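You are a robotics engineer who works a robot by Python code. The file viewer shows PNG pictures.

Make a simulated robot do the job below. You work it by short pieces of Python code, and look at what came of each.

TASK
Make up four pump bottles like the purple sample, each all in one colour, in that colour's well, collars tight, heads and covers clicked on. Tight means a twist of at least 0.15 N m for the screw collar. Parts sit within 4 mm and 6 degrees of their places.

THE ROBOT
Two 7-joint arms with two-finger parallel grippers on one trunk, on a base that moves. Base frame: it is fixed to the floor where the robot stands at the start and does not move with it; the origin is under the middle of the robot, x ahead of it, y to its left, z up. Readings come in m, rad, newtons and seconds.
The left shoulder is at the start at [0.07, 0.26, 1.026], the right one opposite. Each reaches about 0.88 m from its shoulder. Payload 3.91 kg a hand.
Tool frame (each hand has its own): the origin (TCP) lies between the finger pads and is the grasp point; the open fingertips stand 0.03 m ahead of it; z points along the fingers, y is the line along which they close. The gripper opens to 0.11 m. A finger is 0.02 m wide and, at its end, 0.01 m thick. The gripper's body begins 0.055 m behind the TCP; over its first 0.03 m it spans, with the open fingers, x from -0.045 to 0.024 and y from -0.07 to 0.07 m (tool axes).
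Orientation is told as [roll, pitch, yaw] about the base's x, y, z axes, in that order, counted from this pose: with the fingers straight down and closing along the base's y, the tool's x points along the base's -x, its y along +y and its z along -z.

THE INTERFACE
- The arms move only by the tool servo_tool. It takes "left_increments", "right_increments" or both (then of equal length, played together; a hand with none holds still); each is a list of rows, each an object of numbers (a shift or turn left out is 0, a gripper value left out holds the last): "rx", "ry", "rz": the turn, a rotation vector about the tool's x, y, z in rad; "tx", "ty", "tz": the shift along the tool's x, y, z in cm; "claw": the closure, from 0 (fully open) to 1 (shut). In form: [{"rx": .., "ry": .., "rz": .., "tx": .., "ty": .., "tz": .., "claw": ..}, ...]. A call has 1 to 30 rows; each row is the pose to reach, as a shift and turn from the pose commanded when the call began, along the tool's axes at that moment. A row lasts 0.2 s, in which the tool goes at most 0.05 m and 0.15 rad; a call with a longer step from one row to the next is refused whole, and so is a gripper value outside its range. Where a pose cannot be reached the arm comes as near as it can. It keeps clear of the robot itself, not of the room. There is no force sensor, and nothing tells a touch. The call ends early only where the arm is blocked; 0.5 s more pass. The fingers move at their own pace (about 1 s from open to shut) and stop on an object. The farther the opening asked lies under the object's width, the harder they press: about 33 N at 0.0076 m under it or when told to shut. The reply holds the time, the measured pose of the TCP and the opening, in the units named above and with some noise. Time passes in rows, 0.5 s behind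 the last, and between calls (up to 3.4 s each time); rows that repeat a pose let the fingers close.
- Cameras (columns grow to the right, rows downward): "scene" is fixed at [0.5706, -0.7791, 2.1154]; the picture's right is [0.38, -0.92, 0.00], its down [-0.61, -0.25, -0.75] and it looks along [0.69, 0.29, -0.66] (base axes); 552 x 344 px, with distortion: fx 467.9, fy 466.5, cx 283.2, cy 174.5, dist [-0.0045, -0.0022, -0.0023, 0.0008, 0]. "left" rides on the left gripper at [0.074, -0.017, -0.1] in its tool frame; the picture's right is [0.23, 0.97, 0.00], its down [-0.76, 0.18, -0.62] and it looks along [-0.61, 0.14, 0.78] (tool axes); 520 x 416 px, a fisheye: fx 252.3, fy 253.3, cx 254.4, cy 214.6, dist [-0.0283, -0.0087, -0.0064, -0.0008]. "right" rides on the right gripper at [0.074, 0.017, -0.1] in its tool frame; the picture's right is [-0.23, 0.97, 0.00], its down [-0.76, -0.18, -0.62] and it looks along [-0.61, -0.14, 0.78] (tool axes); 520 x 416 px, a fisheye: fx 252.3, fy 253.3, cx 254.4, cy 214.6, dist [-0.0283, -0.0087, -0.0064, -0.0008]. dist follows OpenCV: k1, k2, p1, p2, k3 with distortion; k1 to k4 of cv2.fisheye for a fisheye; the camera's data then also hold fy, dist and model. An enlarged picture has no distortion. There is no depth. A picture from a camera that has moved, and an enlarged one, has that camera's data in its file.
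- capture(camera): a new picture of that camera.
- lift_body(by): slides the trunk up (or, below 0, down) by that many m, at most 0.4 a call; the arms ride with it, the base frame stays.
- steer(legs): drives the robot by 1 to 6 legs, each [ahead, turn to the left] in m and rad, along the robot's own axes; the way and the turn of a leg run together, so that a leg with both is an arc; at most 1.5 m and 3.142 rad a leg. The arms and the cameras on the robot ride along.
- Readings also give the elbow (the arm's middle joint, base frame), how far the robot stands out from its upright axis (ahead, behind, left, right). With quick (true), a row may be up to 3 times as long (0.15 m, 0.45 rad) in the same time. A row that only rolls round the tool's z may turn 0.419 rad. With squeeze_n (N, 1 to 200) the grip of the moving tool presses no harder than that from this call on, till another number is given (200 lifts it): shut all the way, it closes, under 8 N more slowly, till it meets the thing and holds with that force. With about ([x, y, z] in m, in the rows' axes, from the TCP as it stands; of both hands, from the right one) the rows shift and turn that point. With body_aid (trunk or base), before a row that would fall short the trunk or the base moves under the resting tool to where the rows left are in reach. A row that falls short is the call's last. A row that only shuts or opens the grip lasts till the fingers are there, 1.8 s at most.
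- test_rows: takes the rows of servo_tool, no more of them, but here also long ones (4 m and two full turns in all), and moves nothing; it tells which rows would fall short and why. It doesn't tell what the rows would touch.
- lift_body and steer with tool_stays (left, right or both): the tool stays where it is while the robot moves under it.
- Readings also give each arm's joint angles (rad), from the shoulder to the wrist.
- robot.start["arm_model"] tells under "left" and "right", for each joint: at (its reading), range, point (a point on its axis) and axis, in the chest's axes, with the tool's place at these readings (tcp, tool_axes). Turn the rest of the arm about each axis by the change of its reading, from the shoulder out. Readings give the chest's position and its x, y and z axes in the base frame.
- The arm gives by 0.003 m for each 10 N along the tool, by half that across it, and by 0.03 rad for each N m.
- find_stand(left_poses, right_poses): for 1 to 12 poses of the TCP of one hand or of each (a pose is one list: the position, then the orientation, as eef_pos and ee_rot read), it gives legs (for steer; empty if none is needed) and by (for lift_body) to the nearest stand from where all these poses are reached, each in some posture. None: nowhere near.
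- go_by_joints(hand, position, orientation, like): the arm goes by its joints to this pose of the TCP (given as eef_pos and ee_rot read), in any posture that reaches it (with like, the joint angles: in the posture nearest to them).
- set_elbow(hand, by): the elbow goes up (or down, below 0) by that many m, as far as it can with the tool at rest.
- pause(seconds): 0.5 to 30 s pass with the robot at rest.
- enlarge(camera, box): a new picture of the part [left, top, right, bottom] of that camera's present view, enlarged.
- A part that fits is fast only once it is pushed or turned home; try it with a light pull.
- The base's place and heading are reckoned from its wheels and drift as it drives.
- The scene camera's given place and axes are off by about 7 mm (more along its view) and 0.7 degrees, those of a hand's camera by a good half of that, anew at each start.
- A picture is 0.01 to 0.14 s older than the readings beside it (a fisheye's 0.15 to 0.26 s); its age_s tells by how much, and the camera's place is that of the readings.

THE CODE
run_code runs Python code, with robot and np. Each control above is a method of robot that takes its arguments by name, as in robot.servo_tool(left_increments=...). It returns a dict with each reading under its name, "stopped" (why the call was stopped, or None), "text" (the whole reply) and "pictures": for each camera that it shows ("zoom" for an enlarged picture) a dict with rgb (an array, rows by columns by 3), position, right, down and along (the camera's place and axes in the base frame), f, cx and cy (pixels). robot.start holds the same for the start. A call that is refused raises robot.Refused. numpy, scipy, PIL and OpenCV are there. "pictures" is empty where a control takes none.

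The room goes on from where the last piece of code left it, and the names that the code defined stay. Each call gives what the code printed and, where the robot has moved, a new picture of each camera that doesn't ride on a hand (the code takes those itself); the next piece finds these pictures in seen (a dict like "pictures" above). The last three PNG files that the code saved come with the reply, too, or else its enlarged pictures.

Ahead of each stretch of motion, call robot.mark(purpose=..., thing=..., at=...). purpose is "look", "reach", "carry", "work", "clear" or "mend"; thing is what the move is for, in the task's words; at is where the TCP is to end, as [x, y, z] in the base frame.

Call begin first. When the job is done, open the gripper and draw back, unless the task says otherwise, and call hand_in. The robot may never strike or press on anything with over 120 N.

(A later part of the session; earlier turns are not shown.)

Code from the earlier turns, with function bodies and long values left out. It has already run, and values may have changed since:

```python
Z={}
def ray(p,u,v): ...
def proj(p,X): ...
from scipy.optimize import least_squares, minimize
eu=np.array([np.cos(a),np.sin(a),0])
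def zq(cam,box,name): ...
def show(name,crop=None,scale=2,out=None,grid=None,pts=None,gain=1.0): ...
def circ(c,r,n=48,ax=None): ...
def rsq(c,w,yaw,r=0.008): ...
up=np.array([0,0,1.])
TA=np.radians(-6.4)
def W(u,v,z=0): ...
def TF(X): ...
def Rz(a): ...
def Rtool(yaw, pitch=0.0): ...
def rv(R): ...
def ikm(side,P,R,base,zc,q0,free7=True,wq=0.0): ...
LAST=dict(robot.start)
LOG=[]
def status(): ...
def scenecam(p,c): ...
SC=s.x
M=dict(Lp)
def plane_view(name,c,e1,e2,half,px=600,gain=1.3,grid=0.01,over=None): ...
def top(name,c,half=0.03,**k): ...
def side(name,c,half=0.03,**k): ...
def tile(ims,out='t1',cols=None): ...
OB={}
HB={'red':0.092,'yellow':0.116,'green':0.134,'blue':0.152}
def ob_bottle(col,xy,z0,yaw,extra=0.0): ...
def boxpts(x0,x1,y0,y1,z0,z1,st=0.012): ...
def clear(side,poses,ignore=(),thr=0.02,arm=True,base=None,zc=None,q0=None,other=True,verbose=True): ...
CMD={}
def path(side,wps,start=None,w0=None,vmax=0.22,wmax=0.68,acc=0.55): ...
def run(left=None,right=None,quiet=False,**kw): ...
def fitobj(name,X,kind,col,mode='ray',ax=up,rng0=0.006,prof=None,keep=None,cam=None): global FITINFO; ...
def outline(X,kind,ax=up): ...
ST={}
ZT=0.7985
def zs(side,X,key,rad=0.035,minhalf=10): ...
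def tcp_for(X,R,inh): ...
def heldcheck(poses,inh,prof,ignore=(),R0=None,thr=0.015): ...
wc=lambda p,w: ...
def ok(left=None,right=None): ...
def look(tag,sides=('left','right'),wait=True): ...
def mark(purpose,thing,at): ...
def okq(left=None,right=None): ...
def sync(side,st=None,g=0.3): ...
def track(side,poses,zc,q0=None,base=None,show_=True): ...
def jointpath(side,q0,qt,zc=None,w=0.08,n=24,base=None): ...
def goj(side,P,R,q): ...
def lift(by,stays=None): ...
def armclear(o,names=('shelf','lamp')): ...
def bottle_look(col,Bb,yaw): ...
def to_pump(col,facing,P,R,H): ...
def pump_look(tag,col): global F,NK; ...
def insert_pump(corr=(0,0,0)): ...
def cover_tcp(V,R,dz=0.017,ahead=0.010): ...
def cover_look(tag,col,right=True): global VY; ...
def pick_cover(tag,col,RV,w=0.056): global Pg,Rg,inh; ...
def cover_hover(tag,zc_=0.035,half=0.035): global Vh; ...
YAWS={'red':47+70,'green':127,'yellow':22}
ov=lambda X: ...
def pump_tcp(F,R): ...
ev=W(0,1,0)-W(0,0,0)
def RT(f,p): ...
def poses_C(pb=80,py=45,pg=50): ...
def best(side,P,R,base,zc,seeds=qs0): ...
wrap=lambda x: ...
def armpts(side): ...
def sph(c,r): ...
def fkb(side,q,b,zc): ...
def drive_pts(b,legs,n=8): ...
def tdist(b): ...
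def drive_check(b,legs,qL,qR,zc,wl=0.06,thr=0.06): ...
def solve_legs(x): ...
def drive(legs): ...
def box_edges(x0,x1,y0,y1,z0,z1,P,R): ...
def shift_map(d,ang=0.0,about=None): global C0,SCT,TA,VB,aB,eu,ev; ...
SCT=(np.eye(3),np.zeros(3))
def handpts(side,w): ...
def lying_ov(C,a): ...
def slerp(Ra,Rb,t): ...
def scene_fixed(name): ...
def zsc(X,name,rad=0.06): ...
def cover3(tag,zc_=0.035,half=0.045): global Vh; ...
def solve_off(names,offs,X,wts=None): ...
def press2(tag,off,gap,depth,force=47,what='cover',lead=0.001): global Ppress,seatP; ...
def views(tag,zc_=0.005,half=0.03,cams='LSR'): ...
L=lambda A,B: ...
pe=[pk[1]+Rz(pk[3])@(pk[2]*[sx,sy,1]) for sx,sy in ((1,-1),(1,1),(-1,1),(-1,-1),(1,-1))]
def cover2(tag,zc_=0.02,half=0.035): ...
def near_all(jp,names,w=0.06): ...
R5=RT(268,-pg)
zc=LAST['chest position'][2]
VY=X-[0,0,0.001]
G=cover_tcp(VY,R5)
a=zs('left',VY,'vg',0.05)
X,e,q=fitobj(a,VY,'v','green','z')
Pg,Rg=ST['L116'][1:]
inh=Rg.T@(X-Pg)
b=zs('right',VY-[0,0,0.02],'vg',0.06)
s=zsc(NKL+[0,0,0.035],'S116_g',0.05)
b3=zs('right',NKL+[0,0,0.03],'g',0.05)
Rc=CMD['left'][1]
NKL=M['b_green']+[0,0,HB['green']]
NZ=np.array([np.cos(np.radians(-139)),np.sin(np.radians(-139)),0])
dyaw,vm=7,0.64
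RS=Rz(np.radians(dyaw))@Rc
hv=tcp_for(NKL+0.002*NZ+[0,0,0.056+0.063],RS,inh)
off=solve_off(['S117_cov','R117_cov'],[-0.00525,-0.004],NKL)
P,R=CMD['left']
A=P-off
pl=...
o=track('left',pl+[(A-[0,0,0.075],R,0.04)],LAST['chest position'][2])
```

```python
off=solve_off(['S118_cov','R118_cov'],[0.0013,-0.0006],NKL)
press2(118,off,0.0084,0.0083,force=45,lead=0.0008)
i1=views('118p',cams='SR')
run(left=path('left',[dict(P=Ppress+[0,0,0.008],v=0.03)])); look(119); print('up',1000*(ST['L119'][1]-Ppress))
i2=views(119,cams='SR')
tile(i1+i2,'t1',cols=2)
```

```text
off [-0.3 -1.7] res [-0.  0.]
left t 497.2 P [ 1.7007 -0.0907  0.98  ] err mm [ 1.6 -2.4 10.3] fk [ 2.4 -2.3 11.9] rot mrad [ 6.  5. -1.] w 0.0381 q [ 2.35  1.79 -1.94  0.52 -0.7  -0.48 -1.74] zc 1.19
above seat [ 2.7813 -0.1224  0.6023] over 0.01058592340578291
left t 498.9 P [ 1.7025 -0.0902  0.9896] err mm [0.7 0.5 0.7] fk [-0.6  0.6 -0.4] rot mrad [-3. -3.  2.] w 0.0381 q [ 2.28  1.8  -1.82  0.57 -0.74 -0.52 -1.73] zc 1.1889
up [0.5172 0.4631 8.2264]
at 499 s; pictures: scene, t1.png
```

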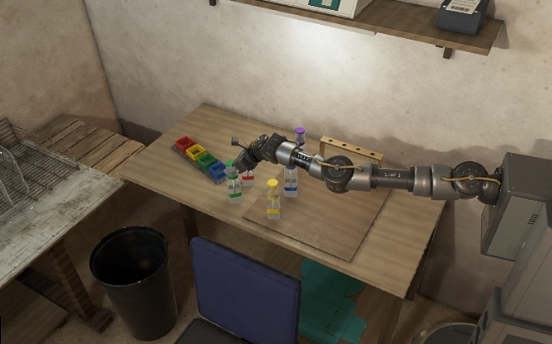

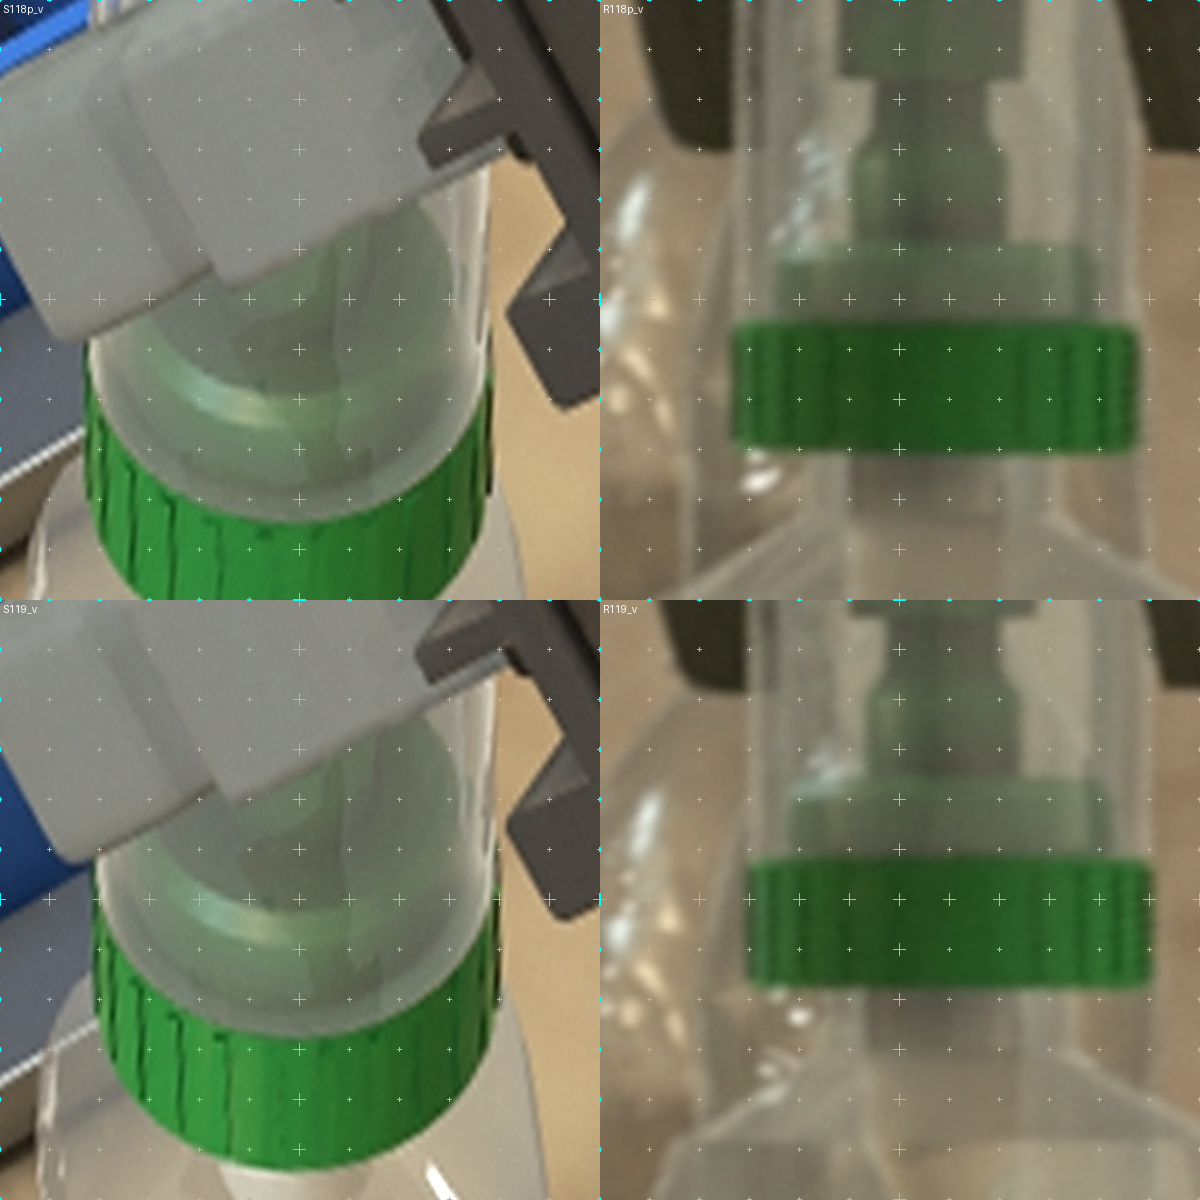

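```python
sync('left'); P,R=CMD['left']; dn=P-[0,0,0.0082]
p0=path('left',[dict(P=dn,v=0.025)])+[(dn,R,0.0),(dn,R,0.06)]; ok(p0)
mark('clear','the green bottle',dn)
run(left=p0)
M['b_green']=M['b_green']+[0.003,0.001,0]; ob_bottle('green',M['b_green'][:2],ZT,np.radians(YAWS['green']),0.058)
ex=np.array([1.0,0,0]); ey=np.array([0,1.0,0]); cc=np.array([0.9,0.1,0.0])
Z['Snow']=robot.capture(camera='scene')['pictures']['scene']; Z['Sraw']=scenecam(Z['Snow'],SC)
cir=[circ([1.05,0.30,0],0.285)]
tile([plane_view(k,cc,ex,ey,0.9,grid=0.1,gain=1.8,over=cir) for k in ('l0','r0','Sraw')],'t1')
for k in ('Lf1','Lf2','Rf1','Rf2','lz','lz2'): print(k,np.round(Z[k]['position'],2),np.round(Z[k]['along'],2))
print(SCT)
tile([show('l0',scale=2,gain=1.5),show('r0',scale=2,gain=1.5)],'t0')
```

```text
left t 500.6 P [ 1.7029 -0.091   0.9801] err mm [ 0.6 -0.7 -0.8] fk [-0.1 -0.5 -0.4] rot mrad [-2. -2.  3.] w 0.0603 q [ 2.3   1.8  -1.87  0.57 -0.73 -0.5  -1.71] zc 1.1889
Lf1 [0.47 0.3  1.15] [ 0.61  0.14 -0.78]
Lf2 [0.47 0.3  1.15] [ 0.61  0.14 -0.78]
Rf1 [ 0.28 -0.13  1.17] [ 0.61 -0.14 -0.78]
Rf2 [ 0.28 -0.13  1.17] [ 0.61 -0.14 -0.78]
lz [0.47 0.3  1.15] [ 0.61  0.14 -0.78]
lz2 [0.47 0.3  1.15] [ 0.61  0.14 -0.78]
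(array([[1., 0., 0.],
       [0., 1., 0.],
       [0., 0., 1.]]), array([-0.0081,  0.0044,  0.    ]))
at 501 s; pictures: scene, t1.png
```

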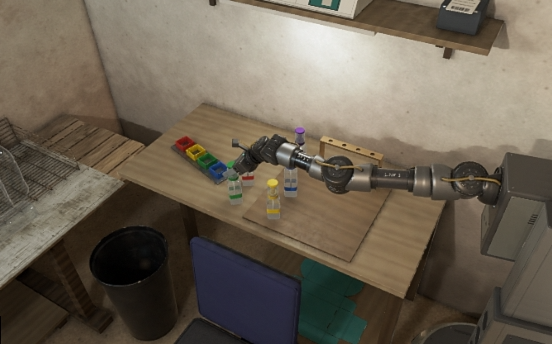

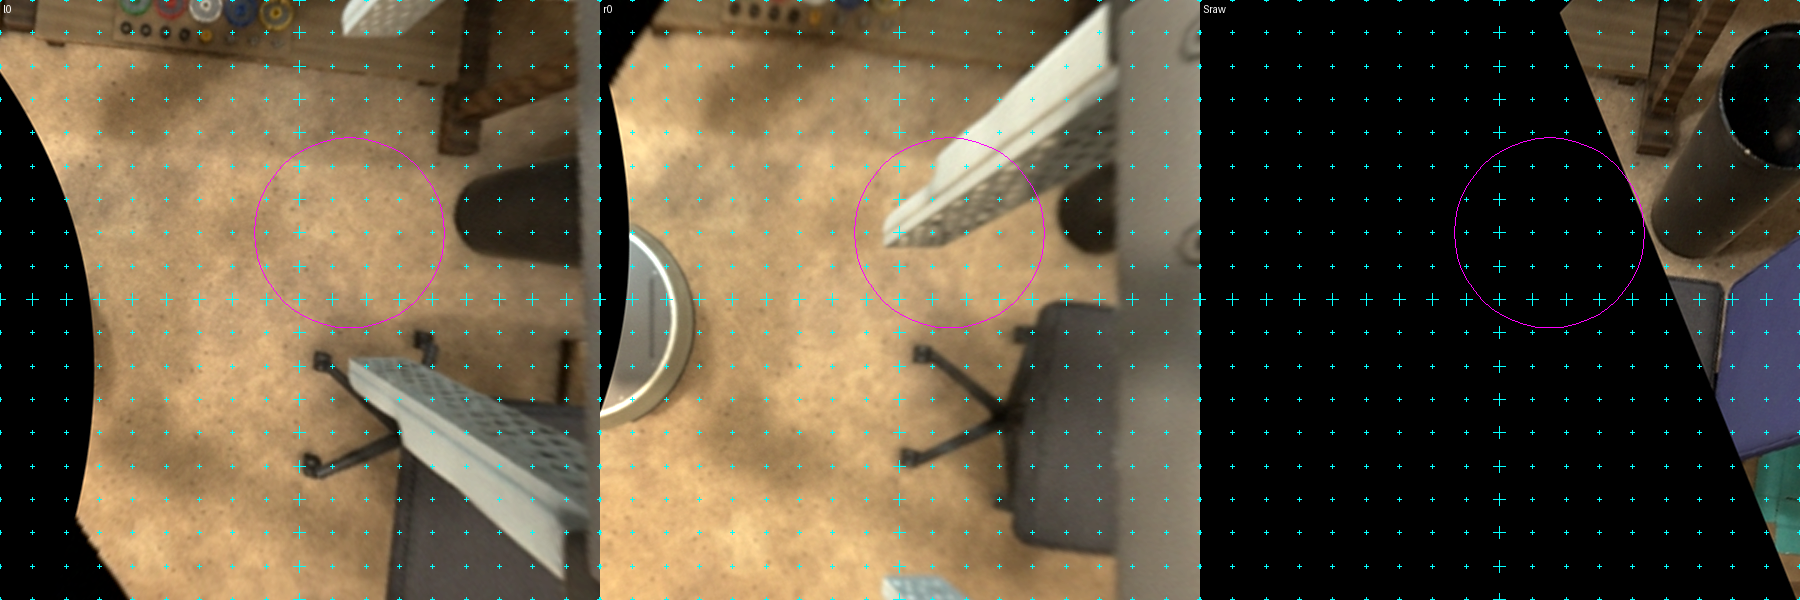

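```python
ims=[]
for z in (0.70,0.78):
    ims+=[plane_view(k,np.array([1.0,0.6,z]),ex,ey,0.6,grid=0.1,gain=1.5) for k in ('l0','r0','Sraw')]
tile(ims,'t1',cols=3)
```

```text
at 501 s; pictures: t1.png
```

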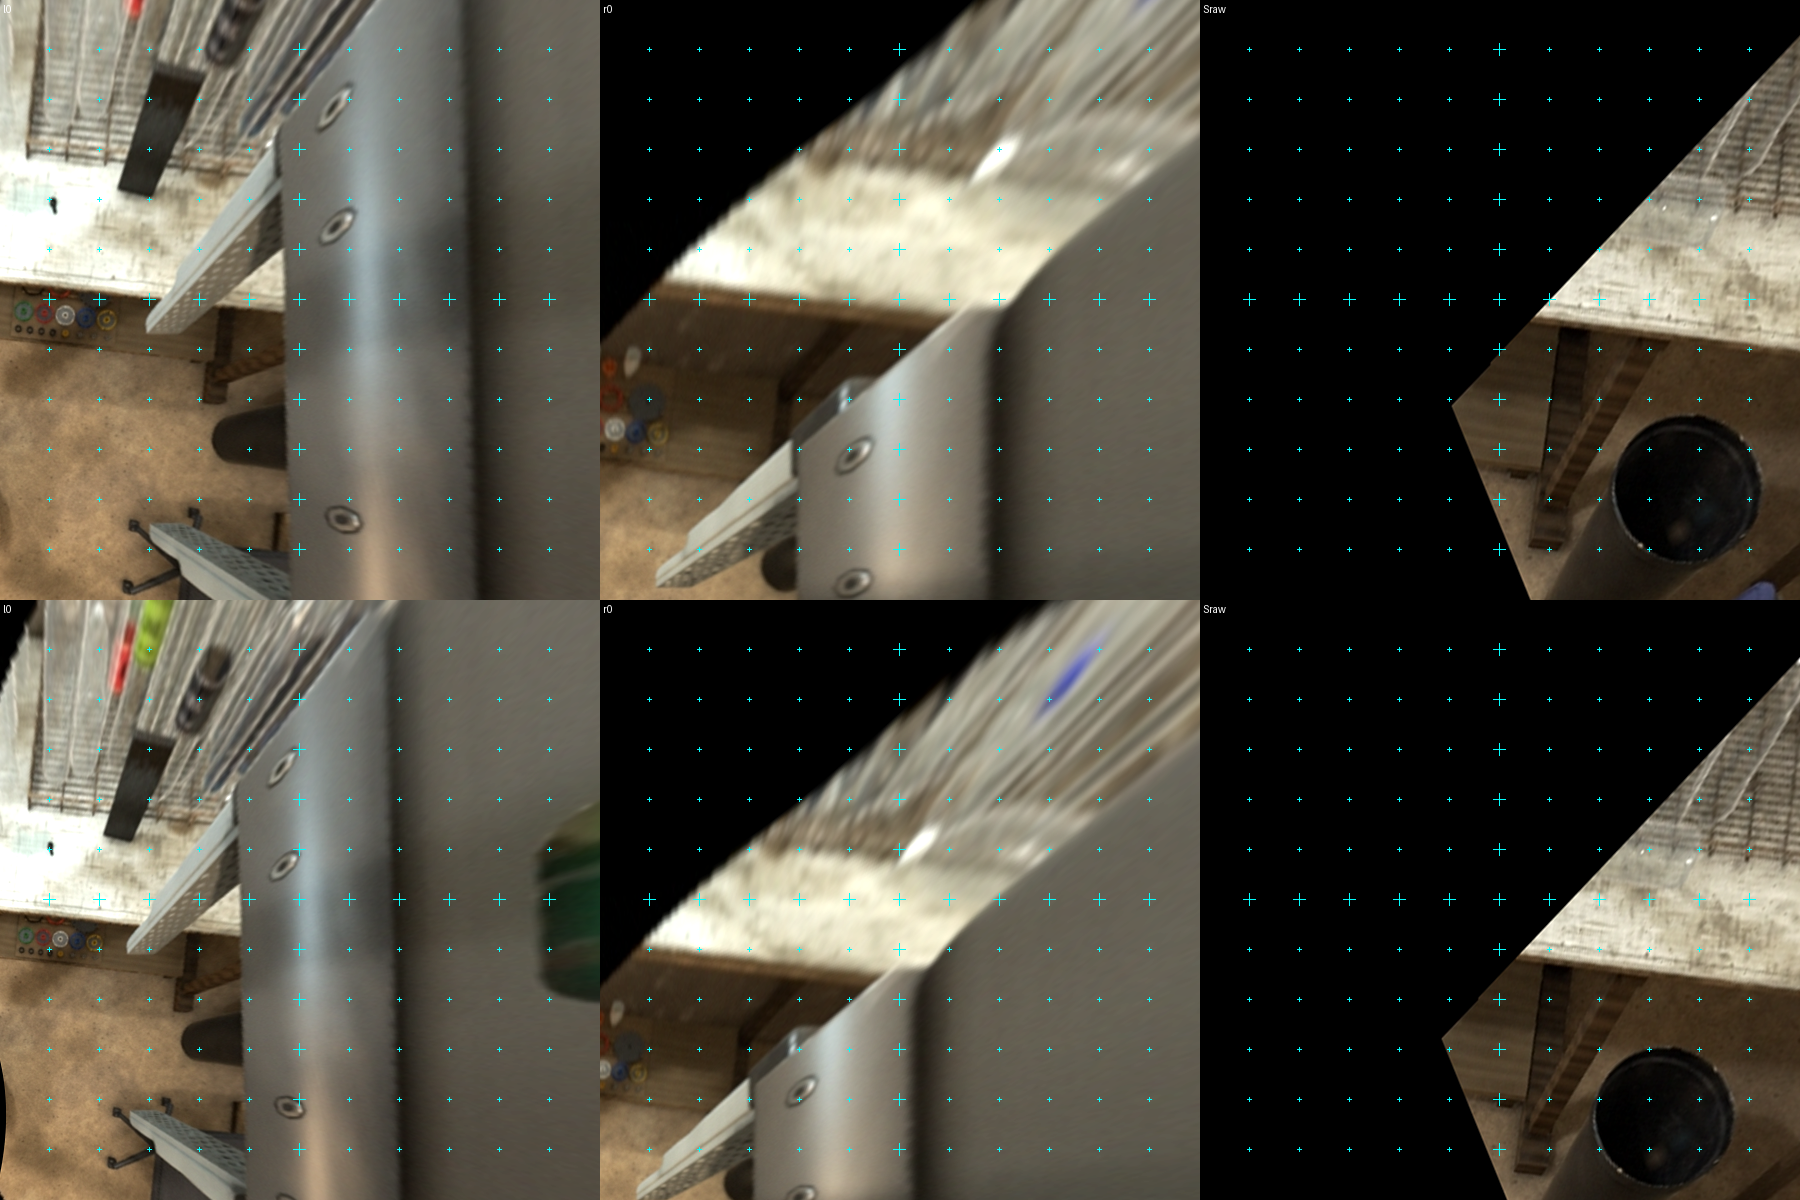

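```python
bL=[l for l in LOG if abs(l['t']-427.7)<0.3][-1]['robot x, y, heading']; print(bL)
fx=np.array([np.cos(bL[2]),np.sin(bL[2]),0]); fy=np.array([-fx[1],fx[0],0]); c0=np.r_[bL[:2],0]
ims=[plane_view('L100_all',c0+[0,0,z],fx,fy,0.4,grid=0.05,gain=2.0,over=[circ(c0+[0,0,z],0.284)]) for z in (0.15,0.22)]
Z['Sfix']=Z['Snow']; Z['Sfix']=scene_fixed('Snow'); bN=np.array(LAST['robot x, y, heading']); gx=np.array([np.cos(bN[2]),np.sin(bN[2]),0]); gy=np.array([-gx[1],gx[0],0]); c1=np.r_[bN[:2],0]
ims.append(plane_view('Sfix',c1+0.12*gy+[0,0,0.8],gx,up,0.6,grid=0.1,gain=1.6))
tile(ims,'t1')
tile([plane_view('s0',np.array([0.4,0,1.0]),ex,ey,0.8,grid=0.1)],'t0') if False else None
print([k for k in Z if Z[k]['rgb'].shape[:2]==(344,552) and abs(Z[k]['f']-467.9)<5])
```

```text
[1.4627, -1.1586, -0.183]
['s0', 'Snow', 'Sraw', 'Sfix']
at 501 s; pictures: t1.png
```

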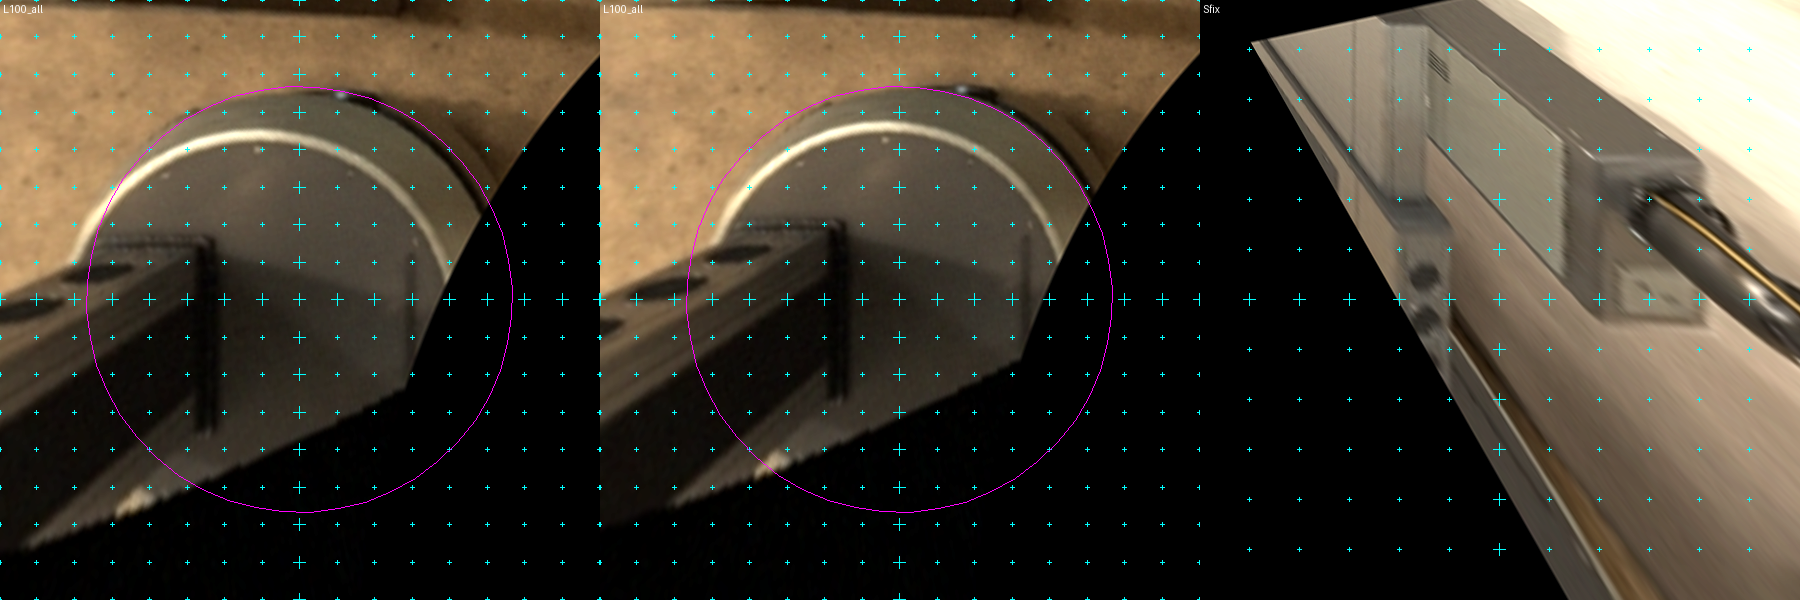

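```python
OB['bench']=('box',W(-0.9,1.315+0.35,0.68),np.array([1.3,0.35,0.025]),TA)
OB['benchstuff']=('box',W(-0.9,1.50+0.25,0.85),np.array([1.3,0.25,0.17]),TA)
OB['seat']=('cyl',W(-0.41,0.5,0.45),np.array([0.3,0.1]),0); OB['bin']=('cyl',W(-0.154,1.15,0.3),np.array([0.165,0.3]),0)
WH=[(-0.642,0.663),(-0.351,0.756),(-0.638,0.352),(-0.36,0.25)]
zc=LAST['chest position'][2]; bC=np.array(LAST['robot x, y, heading']); DZ=0.14; qn=np.array(LAST['left_joint angles'])
def Rob(b,x,y,z): return np.r_[b[:2]+Rz(b[2])[:2,:2]@[x,y],z]
P,R=CMD['left']; upP=P-0.045*R[:,2]+[0,0,0.02]; qu,_,_=ikm('left',upP,R,bC,zc,qn,wq=0.7)
for x,y,z,f,p in [(0.12,0.58,-0.30,75,5),(0.15,0.6,-0.28,70,10),(0.2,0.58,-0.30,60,10)]:
    Pt=Rob(bC,x,y,zc+DZ+z); Rt=Rtool(bC[2]+np.radians(f),np.radians(p))
    qL,m,pts=ikm('left',Pt,Rt,bC,zc+DZ,np.array([1.3,1.6,-2.0,2.0,-1.0,-0.2,2.3]),wq=0.1); print(round(m,2),np.round(qL,2),np.round(TF(Pt),2),'elbow',np.round(TF(pts[3]),2))
    jp=jointpath('left',qu,qL,zc=zc+DZ,w=0.06); clear('left',jp,arm=False,thr=0.06,other=False)
legsA=[[-0.17,np.radians(-9.8)],[-0.25,0],[-0.8*np.pi/2,-np.pi/2],[-0.32,0],[-0.24*np.pi/2,-np.pi/2]]
o=drive_check(bC,legsA,qL,np.array(LAST['right_joint angles']),zc+DZ,thr=0.08)
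T=np.array([TF(np.r_[b[:2],0])[:2] for b in o]); print(np.round(T[::4],2).tolist()); print([round(np.linalg.norm(T-w,axis=1).min(),3) for w in WH])
```

```text
0.15 [ 0.65  2.14 -1.49  2.36 -0.72 -0.23  3.06] [0.18 0.25 1.03] elbow [0.02 0.24 1.47]
arm near {}
left n 24 margin (9, 0) j7  near: {'finger-n_blue': (0.054, 13)}
0.16 [ 0.66  2.13 -1.36  2.35 -0.81 -0.25  3.03] [0.2  0.28 1.05] elbow [0.02 0.24 1.47]
arm near {}
left n 24 margin (9, 0) j7  near: {}
0.17 [ 0.5   1.99 -1.18  2.34 -0.83 -0.3   3.  ] [0.26 0.27 1.03] elbow [0.07 0.27 1.45]
arm near {}
left n 24 margin (9, 0) j7  near: {}
end [-0.821  1.008] -180.0 table dist 0.339 {('right', 'elbow', 'sidewall'): (0.062, 16)}
[[0.16, -0.34], [0.07, -0.35], [-0.01, -0.35], [-0.14, -0.35], [-0.26, -0.35], [-0.83, -0.12], [-1.06, 0.45], [-1.06, 0.61], [-1.06, 0.77], [-0.99, 0.94], [-0.82, 1.01]]
[np.float64(0.389), np.float64(0.534), np.float64(0.413), np.float64(0.581)]
at 501 s; pictures: none, as the robot has not moved
```

```python
Pt=Rob(bC,0.26,0.62,zc+DZ-0.29); Rt=Rtool(bC[2]+np.radians(52),np.radians(12))
qL,m,pts=ikm('left',Pt,Rt,bC,zc+DZ,np.array([1.7,1.5,-2.0,1.9,-1.2,-0.2,2.3]),wq=0.3); print(round(m,2),np.round(qL,2),np.round(TF(Pt),2),'elbow',np.round(TF(pts[3]),2))
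jp=jointpath('left',qu,qL,zc=zc+DZ,w=0.06); clear('left',jp,arm=False,thr=0.06,other=False); nr=near_all(jp,('n_blue','n_yellow','n_green','plank','sample_top')); print(nr); assert min(nr.values())>0.035 and m>0.05
mark('clear','the green bottle',upP+[0,0,DZ])
run(left=path('left',[dict(P=upP,v=0.12)]),quiet=True)
lift(DZ)
goj('left',Pt,Rt,qL)
o=drive_check(LAST['robot x, y, heading'],legsA,np.array(LAST['left_joint angles']),np.array(LAST['right_joint angles']),LAST['chest position'][2],thr=0.08)
```

```text
0.33 [ 0.9   1.85 -1.24  2.14 -1.14 -0.22  2.78] [0.31 0.32 1.04] elbow [0.07 0.29 1.38]
arm near {}
left n 24 margin (9, 0) j7  near: {}
{'n_blue': np.float64(0.106), 'n_yellow': np.float64(0.206), 'n_green': np.float64(0.162), 'plank': np.float64(0.085), 'sample_top': np.float64(0.156)}
lift 504.1 0.138 zc 1.3271 [ 1.7025 -0.1236  1.1703] [ 1.9243 -1.0602  1.0237]
goj 509.3 [-0.6 -0.2 -0.2] [ 5. -0.  0.] [ 0.89  1.86 -1.24  2.15 -1.13 -0.22  2.78]
end [-0.821  1.008] -180.0 table dist 0.339 {('right', 'elbow', 'sidewall'): (0.062, 8)}
at 509 s; pictures: scene
```

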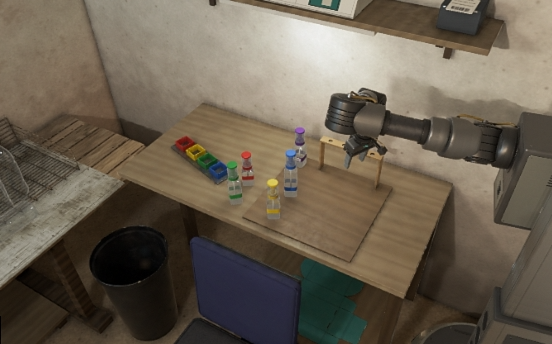

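```python
mark('reach','the wells, round the chair',W(0.0,0.85,1.04))
drive([legsA[0],[-0.27,np.radians(-2)],[-0.8*np.radians(48),np.radians(-48)]])
```

```text
t 516.2 base [0.6504, -0.7537, -1.021] table frame [-0.8555 -0.0534] -52.1 chest z 1.3282
left [ 1.3145 -0.6462  1.0398] [ 0.002 -0.21  -0.117] w 0.0603 q [ 0.89  1.86 -1.23  2.14 -1.13 -0.21  2.78] elb [-0.35  0.33  1.39]
right [ 0.8674 -0.9676  1.0223] [-2.209  1.318  1.273] w 0.0803 q [-0.1   0.23 -0.62  2.05 -0.66  0.02 -2.67] elb [-1.08 -0.3   0.96]
at 516 s; pictures: scene
```

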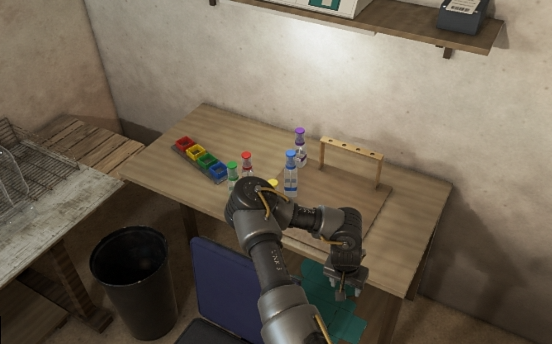

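```python
l2=[[-1.01*np.radians(37.9),np.radians(-37.9)],[-0.14,0]]
o=drive_check(LAST['robot x, y, heading'],l2,np.array(LAST['left_joint angles']),np.array(LAST['right_joint angles']),LAST['chest position'][2],thr=0.08)
T=np.array([TF(np.r_[b[:2],0])[:2] for b in o]); print([round(np.linalg.norm(T-w,axis=1).min(),3) for w in WH])
drive(l2)
look(120)
def map_ov():
    L=lambda A,B:np.array([A+(B-A)*t for t in np.linspace(0,1,16)])
    o=[L(W(0,0,ZT),W(0,1.28,ZT)),L(W(0,0,ZT),W(0.62,0,ZT)),L(W(-1.5,1.315,0.70),W(0.3,1.315,0.70))]+[circ(W(u,v,0.03),0.03) for u,v in WH]
    o+=[circ(M['b_'+k]+[0,0,HB[k]+0.058],0.02) for k in HB]+[rsq(M['well_'+k],0.059,np.radians(67.5)) for k in HB]+[circ(M['s_purple'],0.02)]
    return o
tile([show('L120_all',scale=1.7,pts=map_ov(),gain=1.3),show('R120_all',scale=1.7,pts=map_ov(),gain=1.3)],'t1')
```

```text
end [-1.069  0.707] -90.0 table dist 0.857 {}
[np.float64(0.427), np.float64(0.719), np.float64(0.392), np.float64(0.581)]
t 521.3 base [0.5332, 0.0162, -1.711] table frame [-1.0578  0.6986] -91.6 chest z 1.3266
left [ 1.1082 -0.3204  1.04  ] [ 0.    -0.212 -0.806] w 0.0603 q [ 0.89  1.86 -1.23  2.14 -1.13 -0.22  2.78] elb [-0.43  0.67  1.39]
right [ 0.5593 -0.2861  1.024 ] [-2.213  1.319  0.578] w 0.0803 q [-0.1   0.23 -0.62  2.05 -0.66  0.02 -2.67] elb [-1.39  0.65  0.96]
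at 522 s; pictures: scene, t1.png
```

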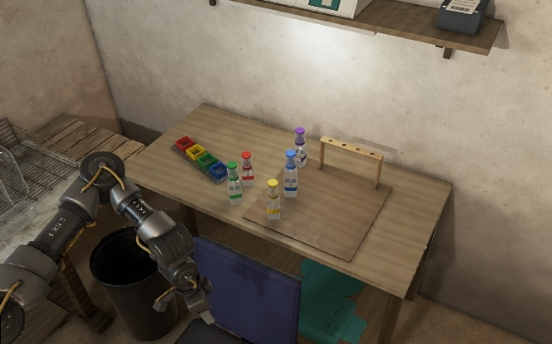

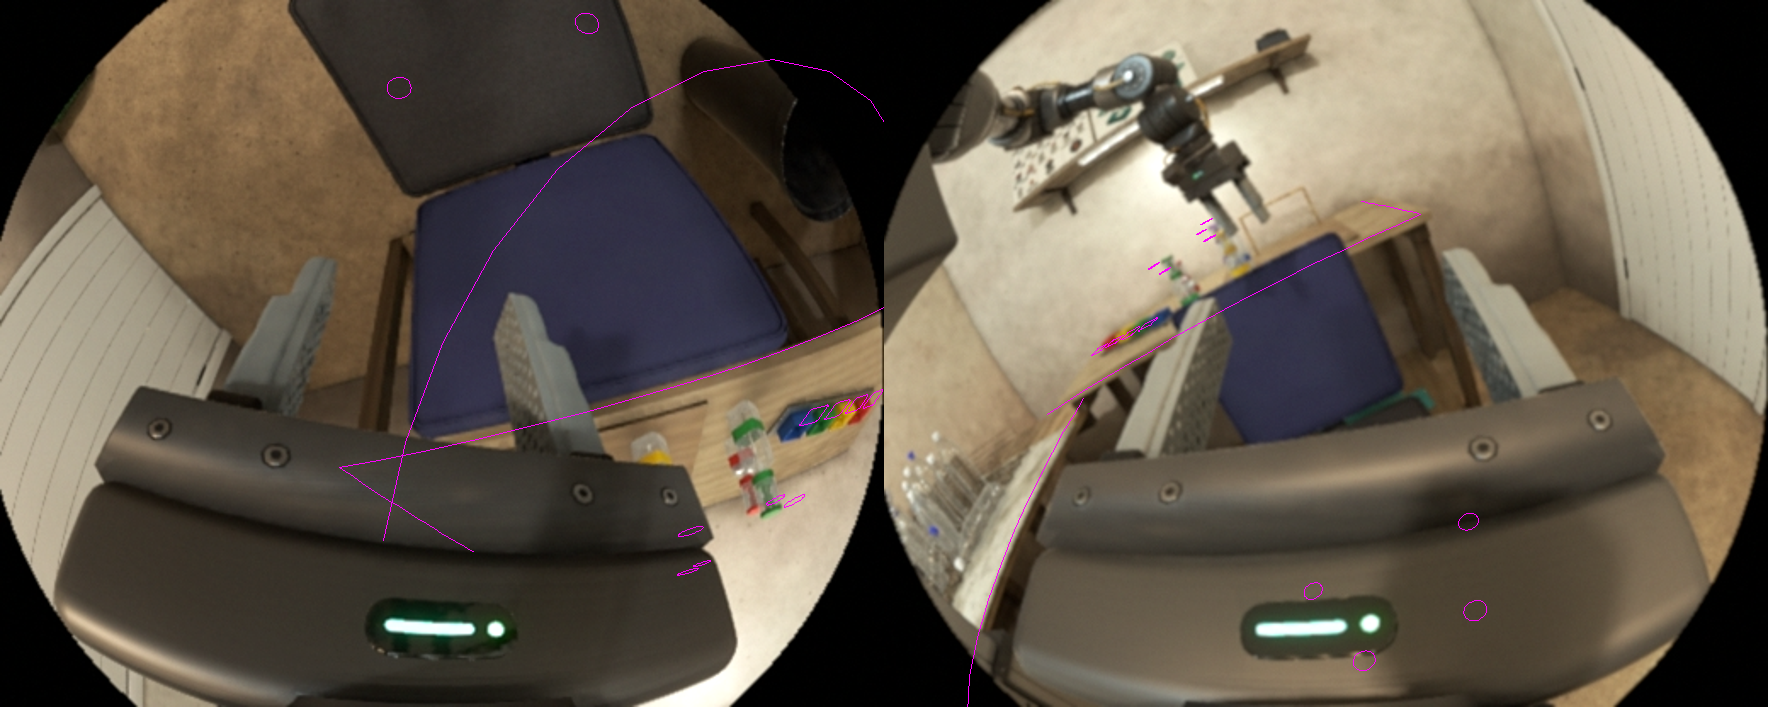

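```python
topof=lambda k:M['b_'+k]+[0,0,HB[k]+0.058]
n1=zs('left',topof('green')-0.04*ev,'g',0.16); n2=zs('right',topof('green')-0.04*ev,'g',0.2); n3=zs('right',W(0,0,ZT),'cor',0.15); n4=zs('left',M['well_green']-0.04*ev,'w',0.22); n5=zs('right',M['well_green']-0.04*ev,'w',0.25); n6=zs('right',OB['plank'][1],'rk',0.22)
NN=[n1,n2,n3,n4,n5,n6]
ims=[show(n,scale=1.15,pts=map_ov()+[np.array(pe)],gain=1.2) for n in NN]; print([i.size for i in ims])
tile([i.crop((0,0,598,598)) for i in ims],'t1',cols=3)
```

```text
[(598, 598), (598, 598), (598, 598), (598, 598), (598, 598), (598, 598)]
at 522 s; pictures: t1.png
```

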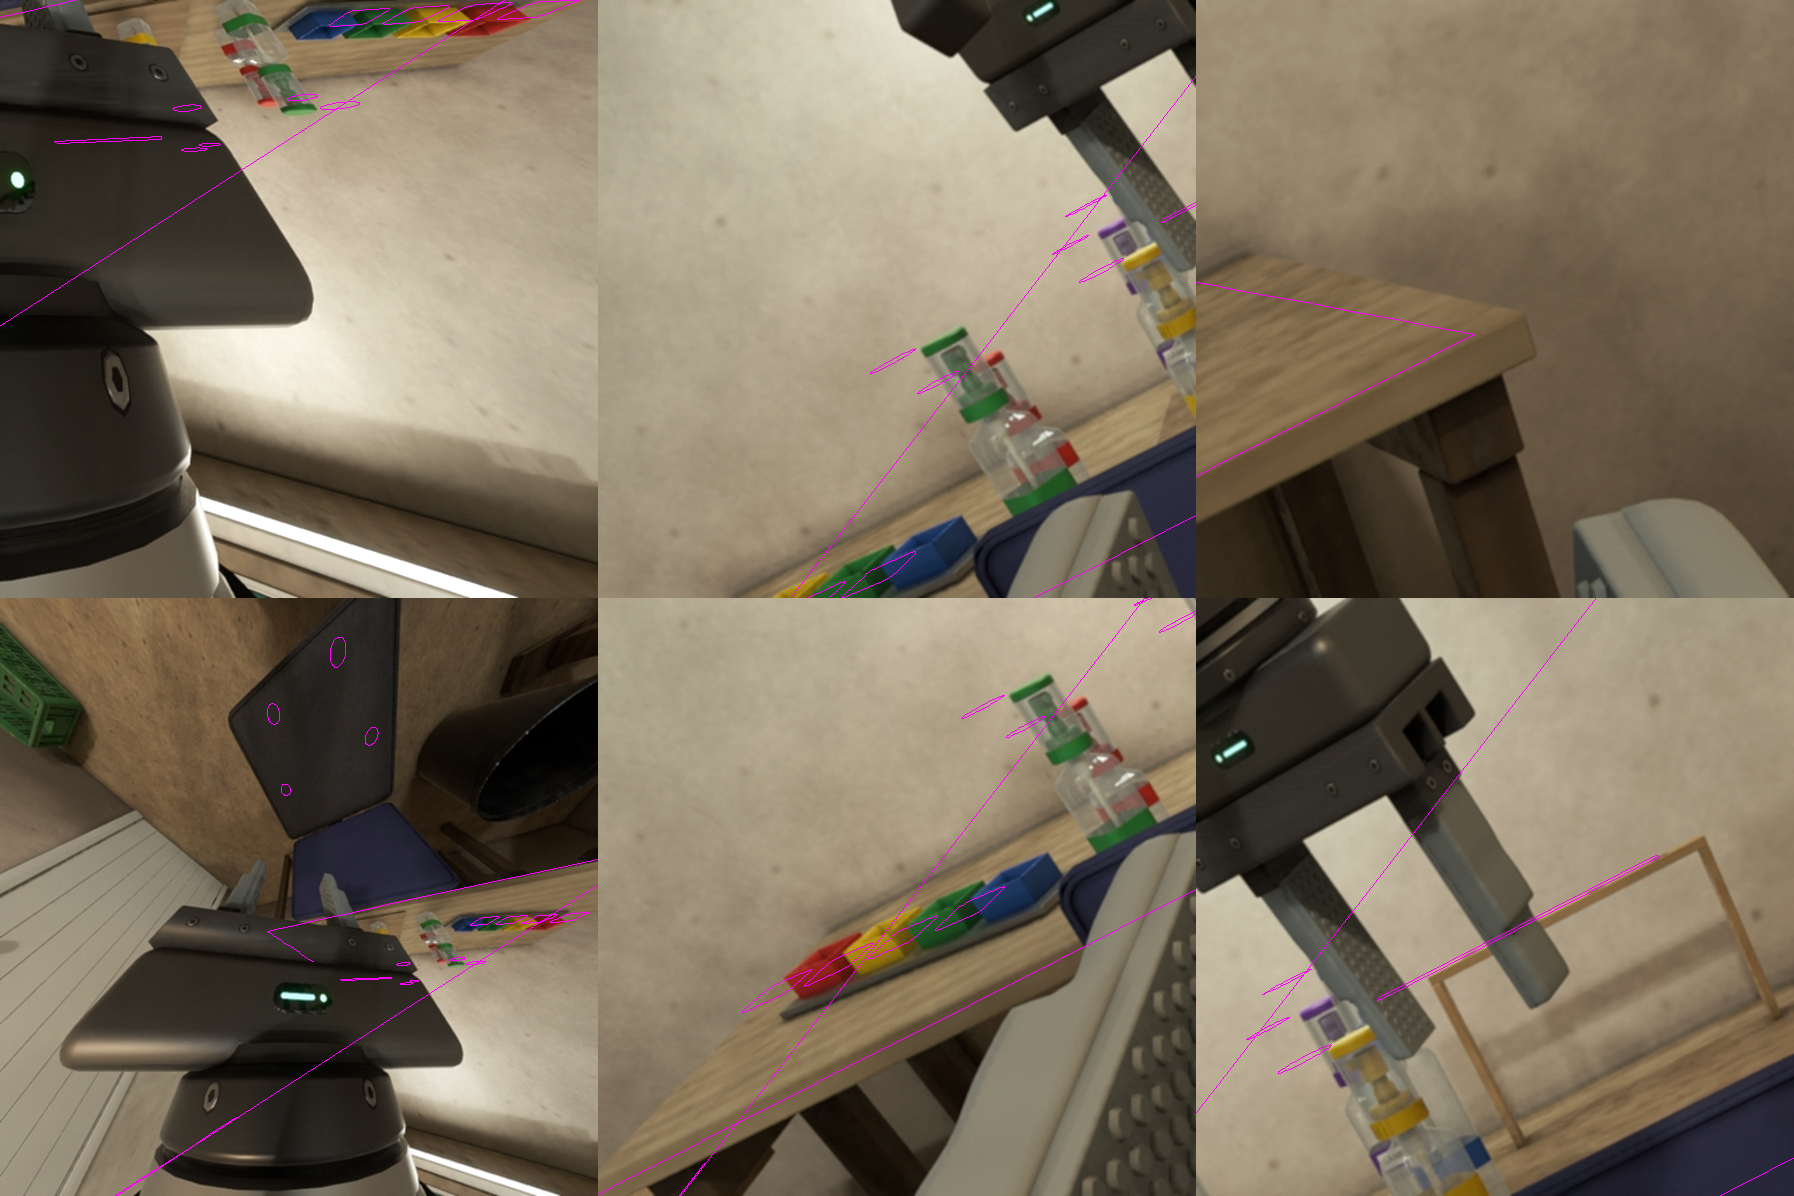

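```python
obs=[(n1,(299,110),topof('green')),(n2,(345,338),topof('green')),(n2,(543,252),topof('yellow')),(n2,(517,226),M['s_purple']),(n3,(328,312),W(0,0,ZT)),(n5,(433,87),topof('green')),
     (n6,(154,437),topof('yellow')),(n6,(122,407),M['s_purple']),(n6,(508,240),W(0.425,0.254,0.967)),(n6,(234,382),W(0.433,0.518,0.967))]
bN=np.array(LAST['robot x, y, heading']); ab=np.r_[bN[:2],0]
def fit_shift(obs,ab,sc=1.15,sig=None):
    def f(x):
        r=[]
        for n,px,X in obs:
            Y=Rz(x[2])@(X-ab)+ab+[x[0],x[1],0]; o_,d_=ray(Z[n],(px[0]+0.5)/sc-0.5,(px[1]+0.5)/sc-0.5); d_=d_/np.linalg.norm(d_); e=(Y-o_)-((Y-o_)@d_)*d_; r+=list(e*1000)
        return np.array(r)
    s=least_squares(f,np.zeros(3),loss='soft_l1',f_scale=3); print('shift u,v',np.round([s.x[0]*eu[0]+s.x[1]*eu[1],s.x[0]*ev[0]+s.x[1]*ev[1]],4),'deg',round(np.degrees(s.x[2]),2),'res',np.round(np.linalg.norm(s.fun.reshape(-1,3),axis=1),1))
    J=s.jac; print('sd',np.round(3*np.sqrt(np.diag(np.linalg.inv(J.T@J))),4)); return s.x
x=fit_shift(obs,ab)
shift_map(x[:2],x[2],ab); status()
P,R=ST['L120'][1:]; s=zsc(P-0.05*R[:,2],'S120',0.15)
show(s,scale=2,out='t0',pts=box_edges(-.022,.024,-.054,.054,-.1,-.055,P,R)+box_edges(-.01,.01,0.03,.04,0.005,.03,P,R)+box_edges(-.01,.01,-0.04,-.03,0.005,.03,P,R))
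tile([show('L120_all',scale=1.7,pts=map_ov(),gain=1.3),show('R120_all',scale=1.7,pts=map_ov(),gain=1.3)],'t1')
```

```text
shift u,v [ 0.0209 -0.0015] deg -1.68 res [3.  4.6 3.6 4.6 1.7 5.1 3.1 2.8 5.3 5.2]
sd [0.0065 0.0114 0.0086]
t 521.8 base [0.5332, 0.016, -1.711] table frame [-1.0788  0.6993] -89.9 chest z 1.3282
left [ 1.1083 -0.3245  1.0381] [ 0.001 -0.21  -0.807] w 0.0603 q [ 0.89  1.86 -1.23  2.14 -1.13 -0.22  2.78] elb [-0.45  0.69  1.39]
right [ 0.5592 -0.2878  1.0236] [-2.21   1.32   0.579] w 0.0803 q [-0.1   0.23 -0.62  2.05 -0.66  0.02 -2.67] elb [-1.41  0.64  0.96]
Traceback (most recent call last):
  File "code226", line 14, in <module>
    P,R=ST['L120'][1:]; s=zsc(P-0.05*R[:,2],'S120',0.15)
                          ~~~^^^^^^^^^^^^^^^^^^^^^^^^^^^
  File "code194", line 10, in zsc
    zq('scene',[int(uv[0]-half),int(uv[1]-half),int(uv[0]+half),int(uv[1]+half)],name); Z[name]=scene_fixed(name); return name
    ~~^^^^^^^^^^^^^^^^^^^^^^^^^^^^^^^^^^^^^^^^^^^^^^^^^^^^^^^^^^^^^^^^^^^^^^^^^^^^^^^^
  File "code12", line 4, in zq
    p=robot.enlarge(camera=cam, box=box)['pictures']['zoom']; Z[name]=p; return p
      ~~~~~~~~~~~~~^^^^^^^^^^^^^^^^^^^^^
Refused: 351 is not a number from 0 to 344
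at 522 s; pictures: none, as the robot has not moved
```

```python
def zsc(X,name,rad=0.06):
    Rr,t=SCT; X0=Rr.T@(np.asarray(X)-t); p=scenecam(Z['s0'],SC); uv=proj(p,X0); half=max(12,rad/np.linalg.norm(X0-p['position'])*p['f'])
    zq('scene',[int(max(0,uv[0]-half)),int(max(0,uv[1]-half)),int(min(552,uv[0]+half)),int(min(344,uv[1]+half))],name); Z[name]=scene_fixed(name); return name
P,R=ST['L120'][1:]; s=zsc(P-0.05*R[:,2],'S120',0.12)
show(s,scale=2,out='t0',pts=box_edges(-.022,.024,-.054,.054,-.1,-.055,P,R)+box_edges(-.01,.01,0.03,.04,0.005,.03,P,R)+box_edges(-.01,.01,-0.04,-.03,0.005,.03,P,R))
tile([show('L120_all',scale=1.7,pts=map_ov(),gain=1.3),show('R120_all',scale=1.7,pts=map_ov(),gain=1.3)],'t1')
```

```text
at 522 s; pictures: t0.png, t1.png
```

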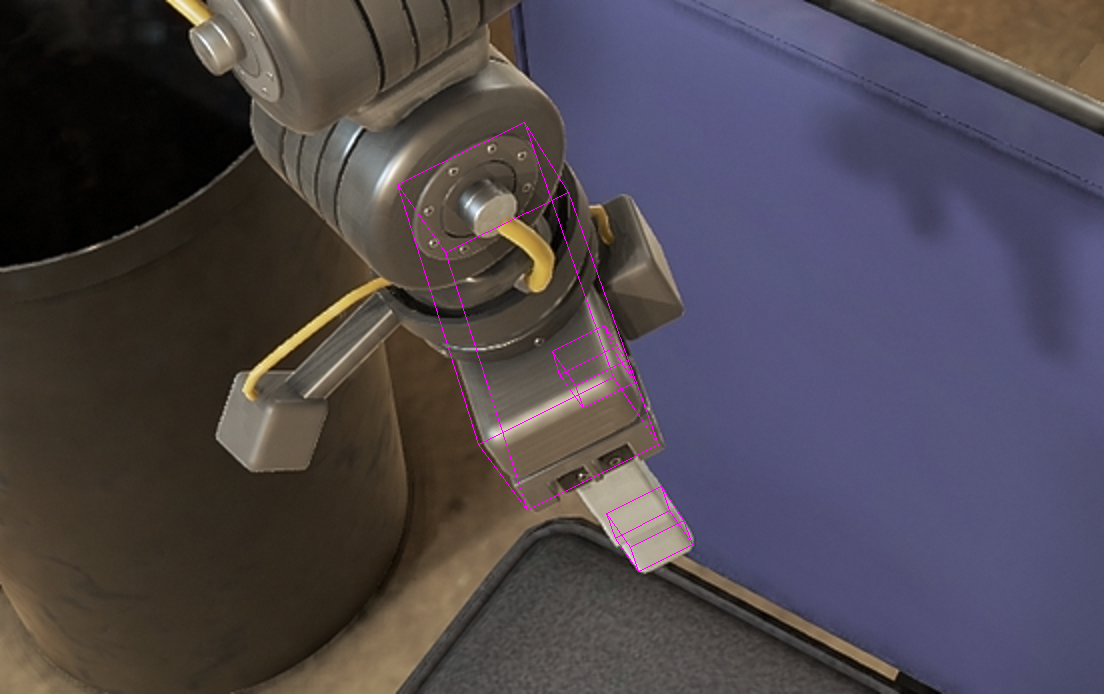

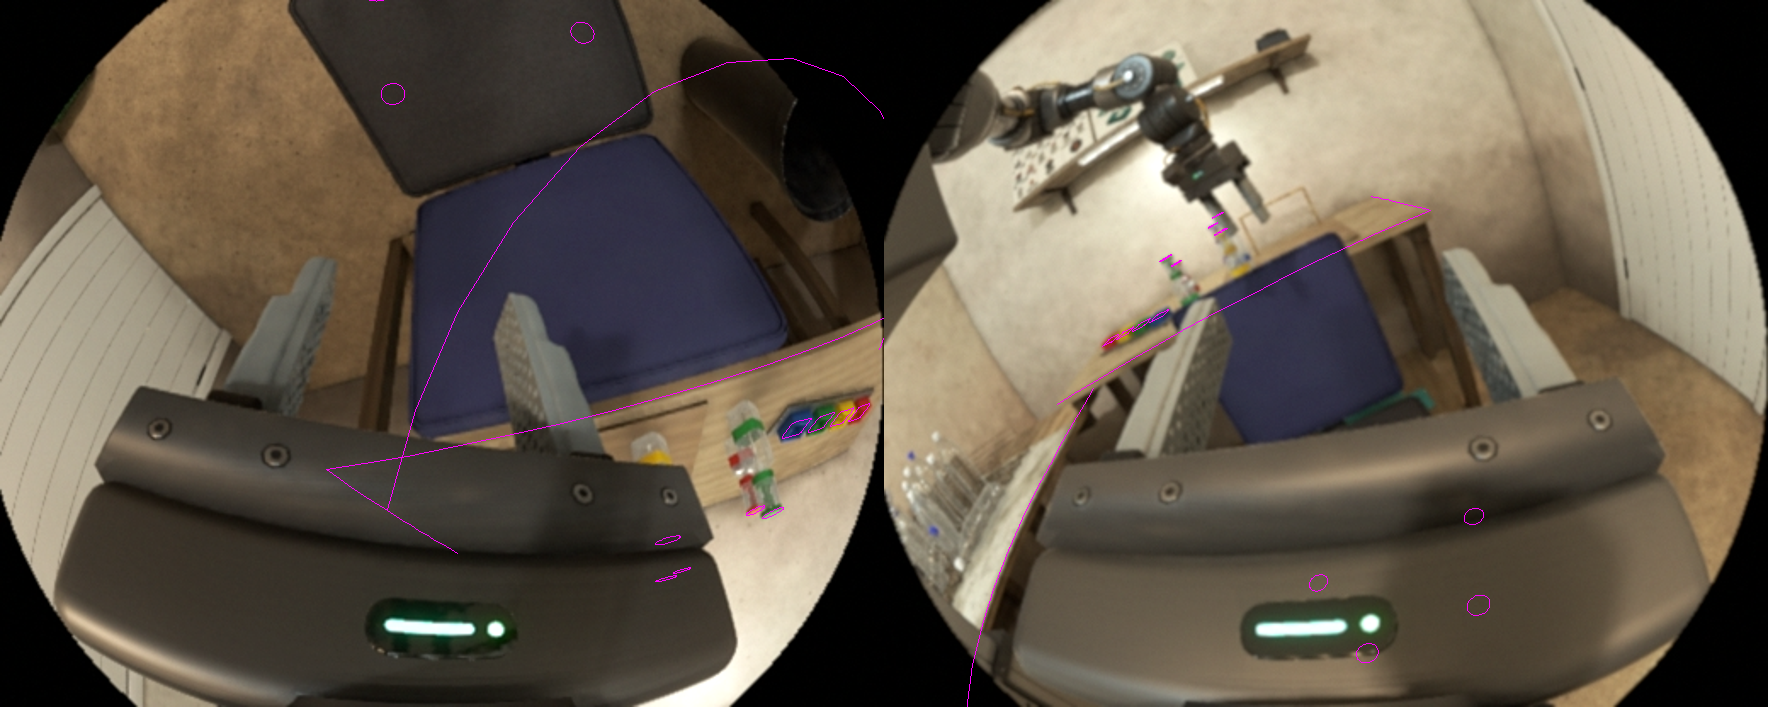

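```python
WH=[(u-0.012,v-0.009) for u,v in WH]
_hp=handpts
def handpts(side,w):
    p=_hp(side,w); p['box']=boxpts(-.072,-.04,-.02,.02,-.14,-.098); return p
l3=[[-0.28*np.radians(80),np.radians(-80)]]
o=drive_check(LAST['robot x, y, heading'],l3,np.array(LAST['left_joint angles']),np.array(LAST['right_joint angles']),LAST['chest position'][2],thr=0.12)
T=np.array([TF(np.r_[b[:2],0])[:2] for b in o]); print([round(np.linalg.norm(T-w,axis=1).min(),3) for w in WH])
drive(l3)
look(121)
bN=np.array(LAST['robot x, y, heading'])
tile([show('L121_all',scale=1.7,pts=map_ov()[3:7]+[circ(np.r_[bN[:2],0.05],0.285)],gain=1.3),show('R121_all',scale=1.7,pts=map_ov()[:2]+map_ov()[3:],gain=1.3)],'t1')
```

```text
end [-0.847  0.976] -169.9 table dist 0.847 {}
[np.float64(0.375), np.float64(0.536), np.float64(0.557), np.float64(0.842)]
t 526.0 base [0.7941, 0.2627, -3.107] table frame [-0.8552  0.9802] -169.9 chest z 1.3263
left [ 0.5583 -0.3684  1.0391] [ 0.002 -0.21  -2.204] w 0.0603 q [ 0.88  1.86 -1.23  2.14 -1.13 -0.22  2.78] elb [-0.76  0.36  1.39]
right [0.4983 0.1794 1.0249] [-2.21   1.319 -0.816] w 0.0803 q [-0.1   0.23 -0.62  2.05 -0.65  0.02 -2.67] elb [-0.97  1.29  0.95]
at 527 s; pictures: scene, t1.png
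```

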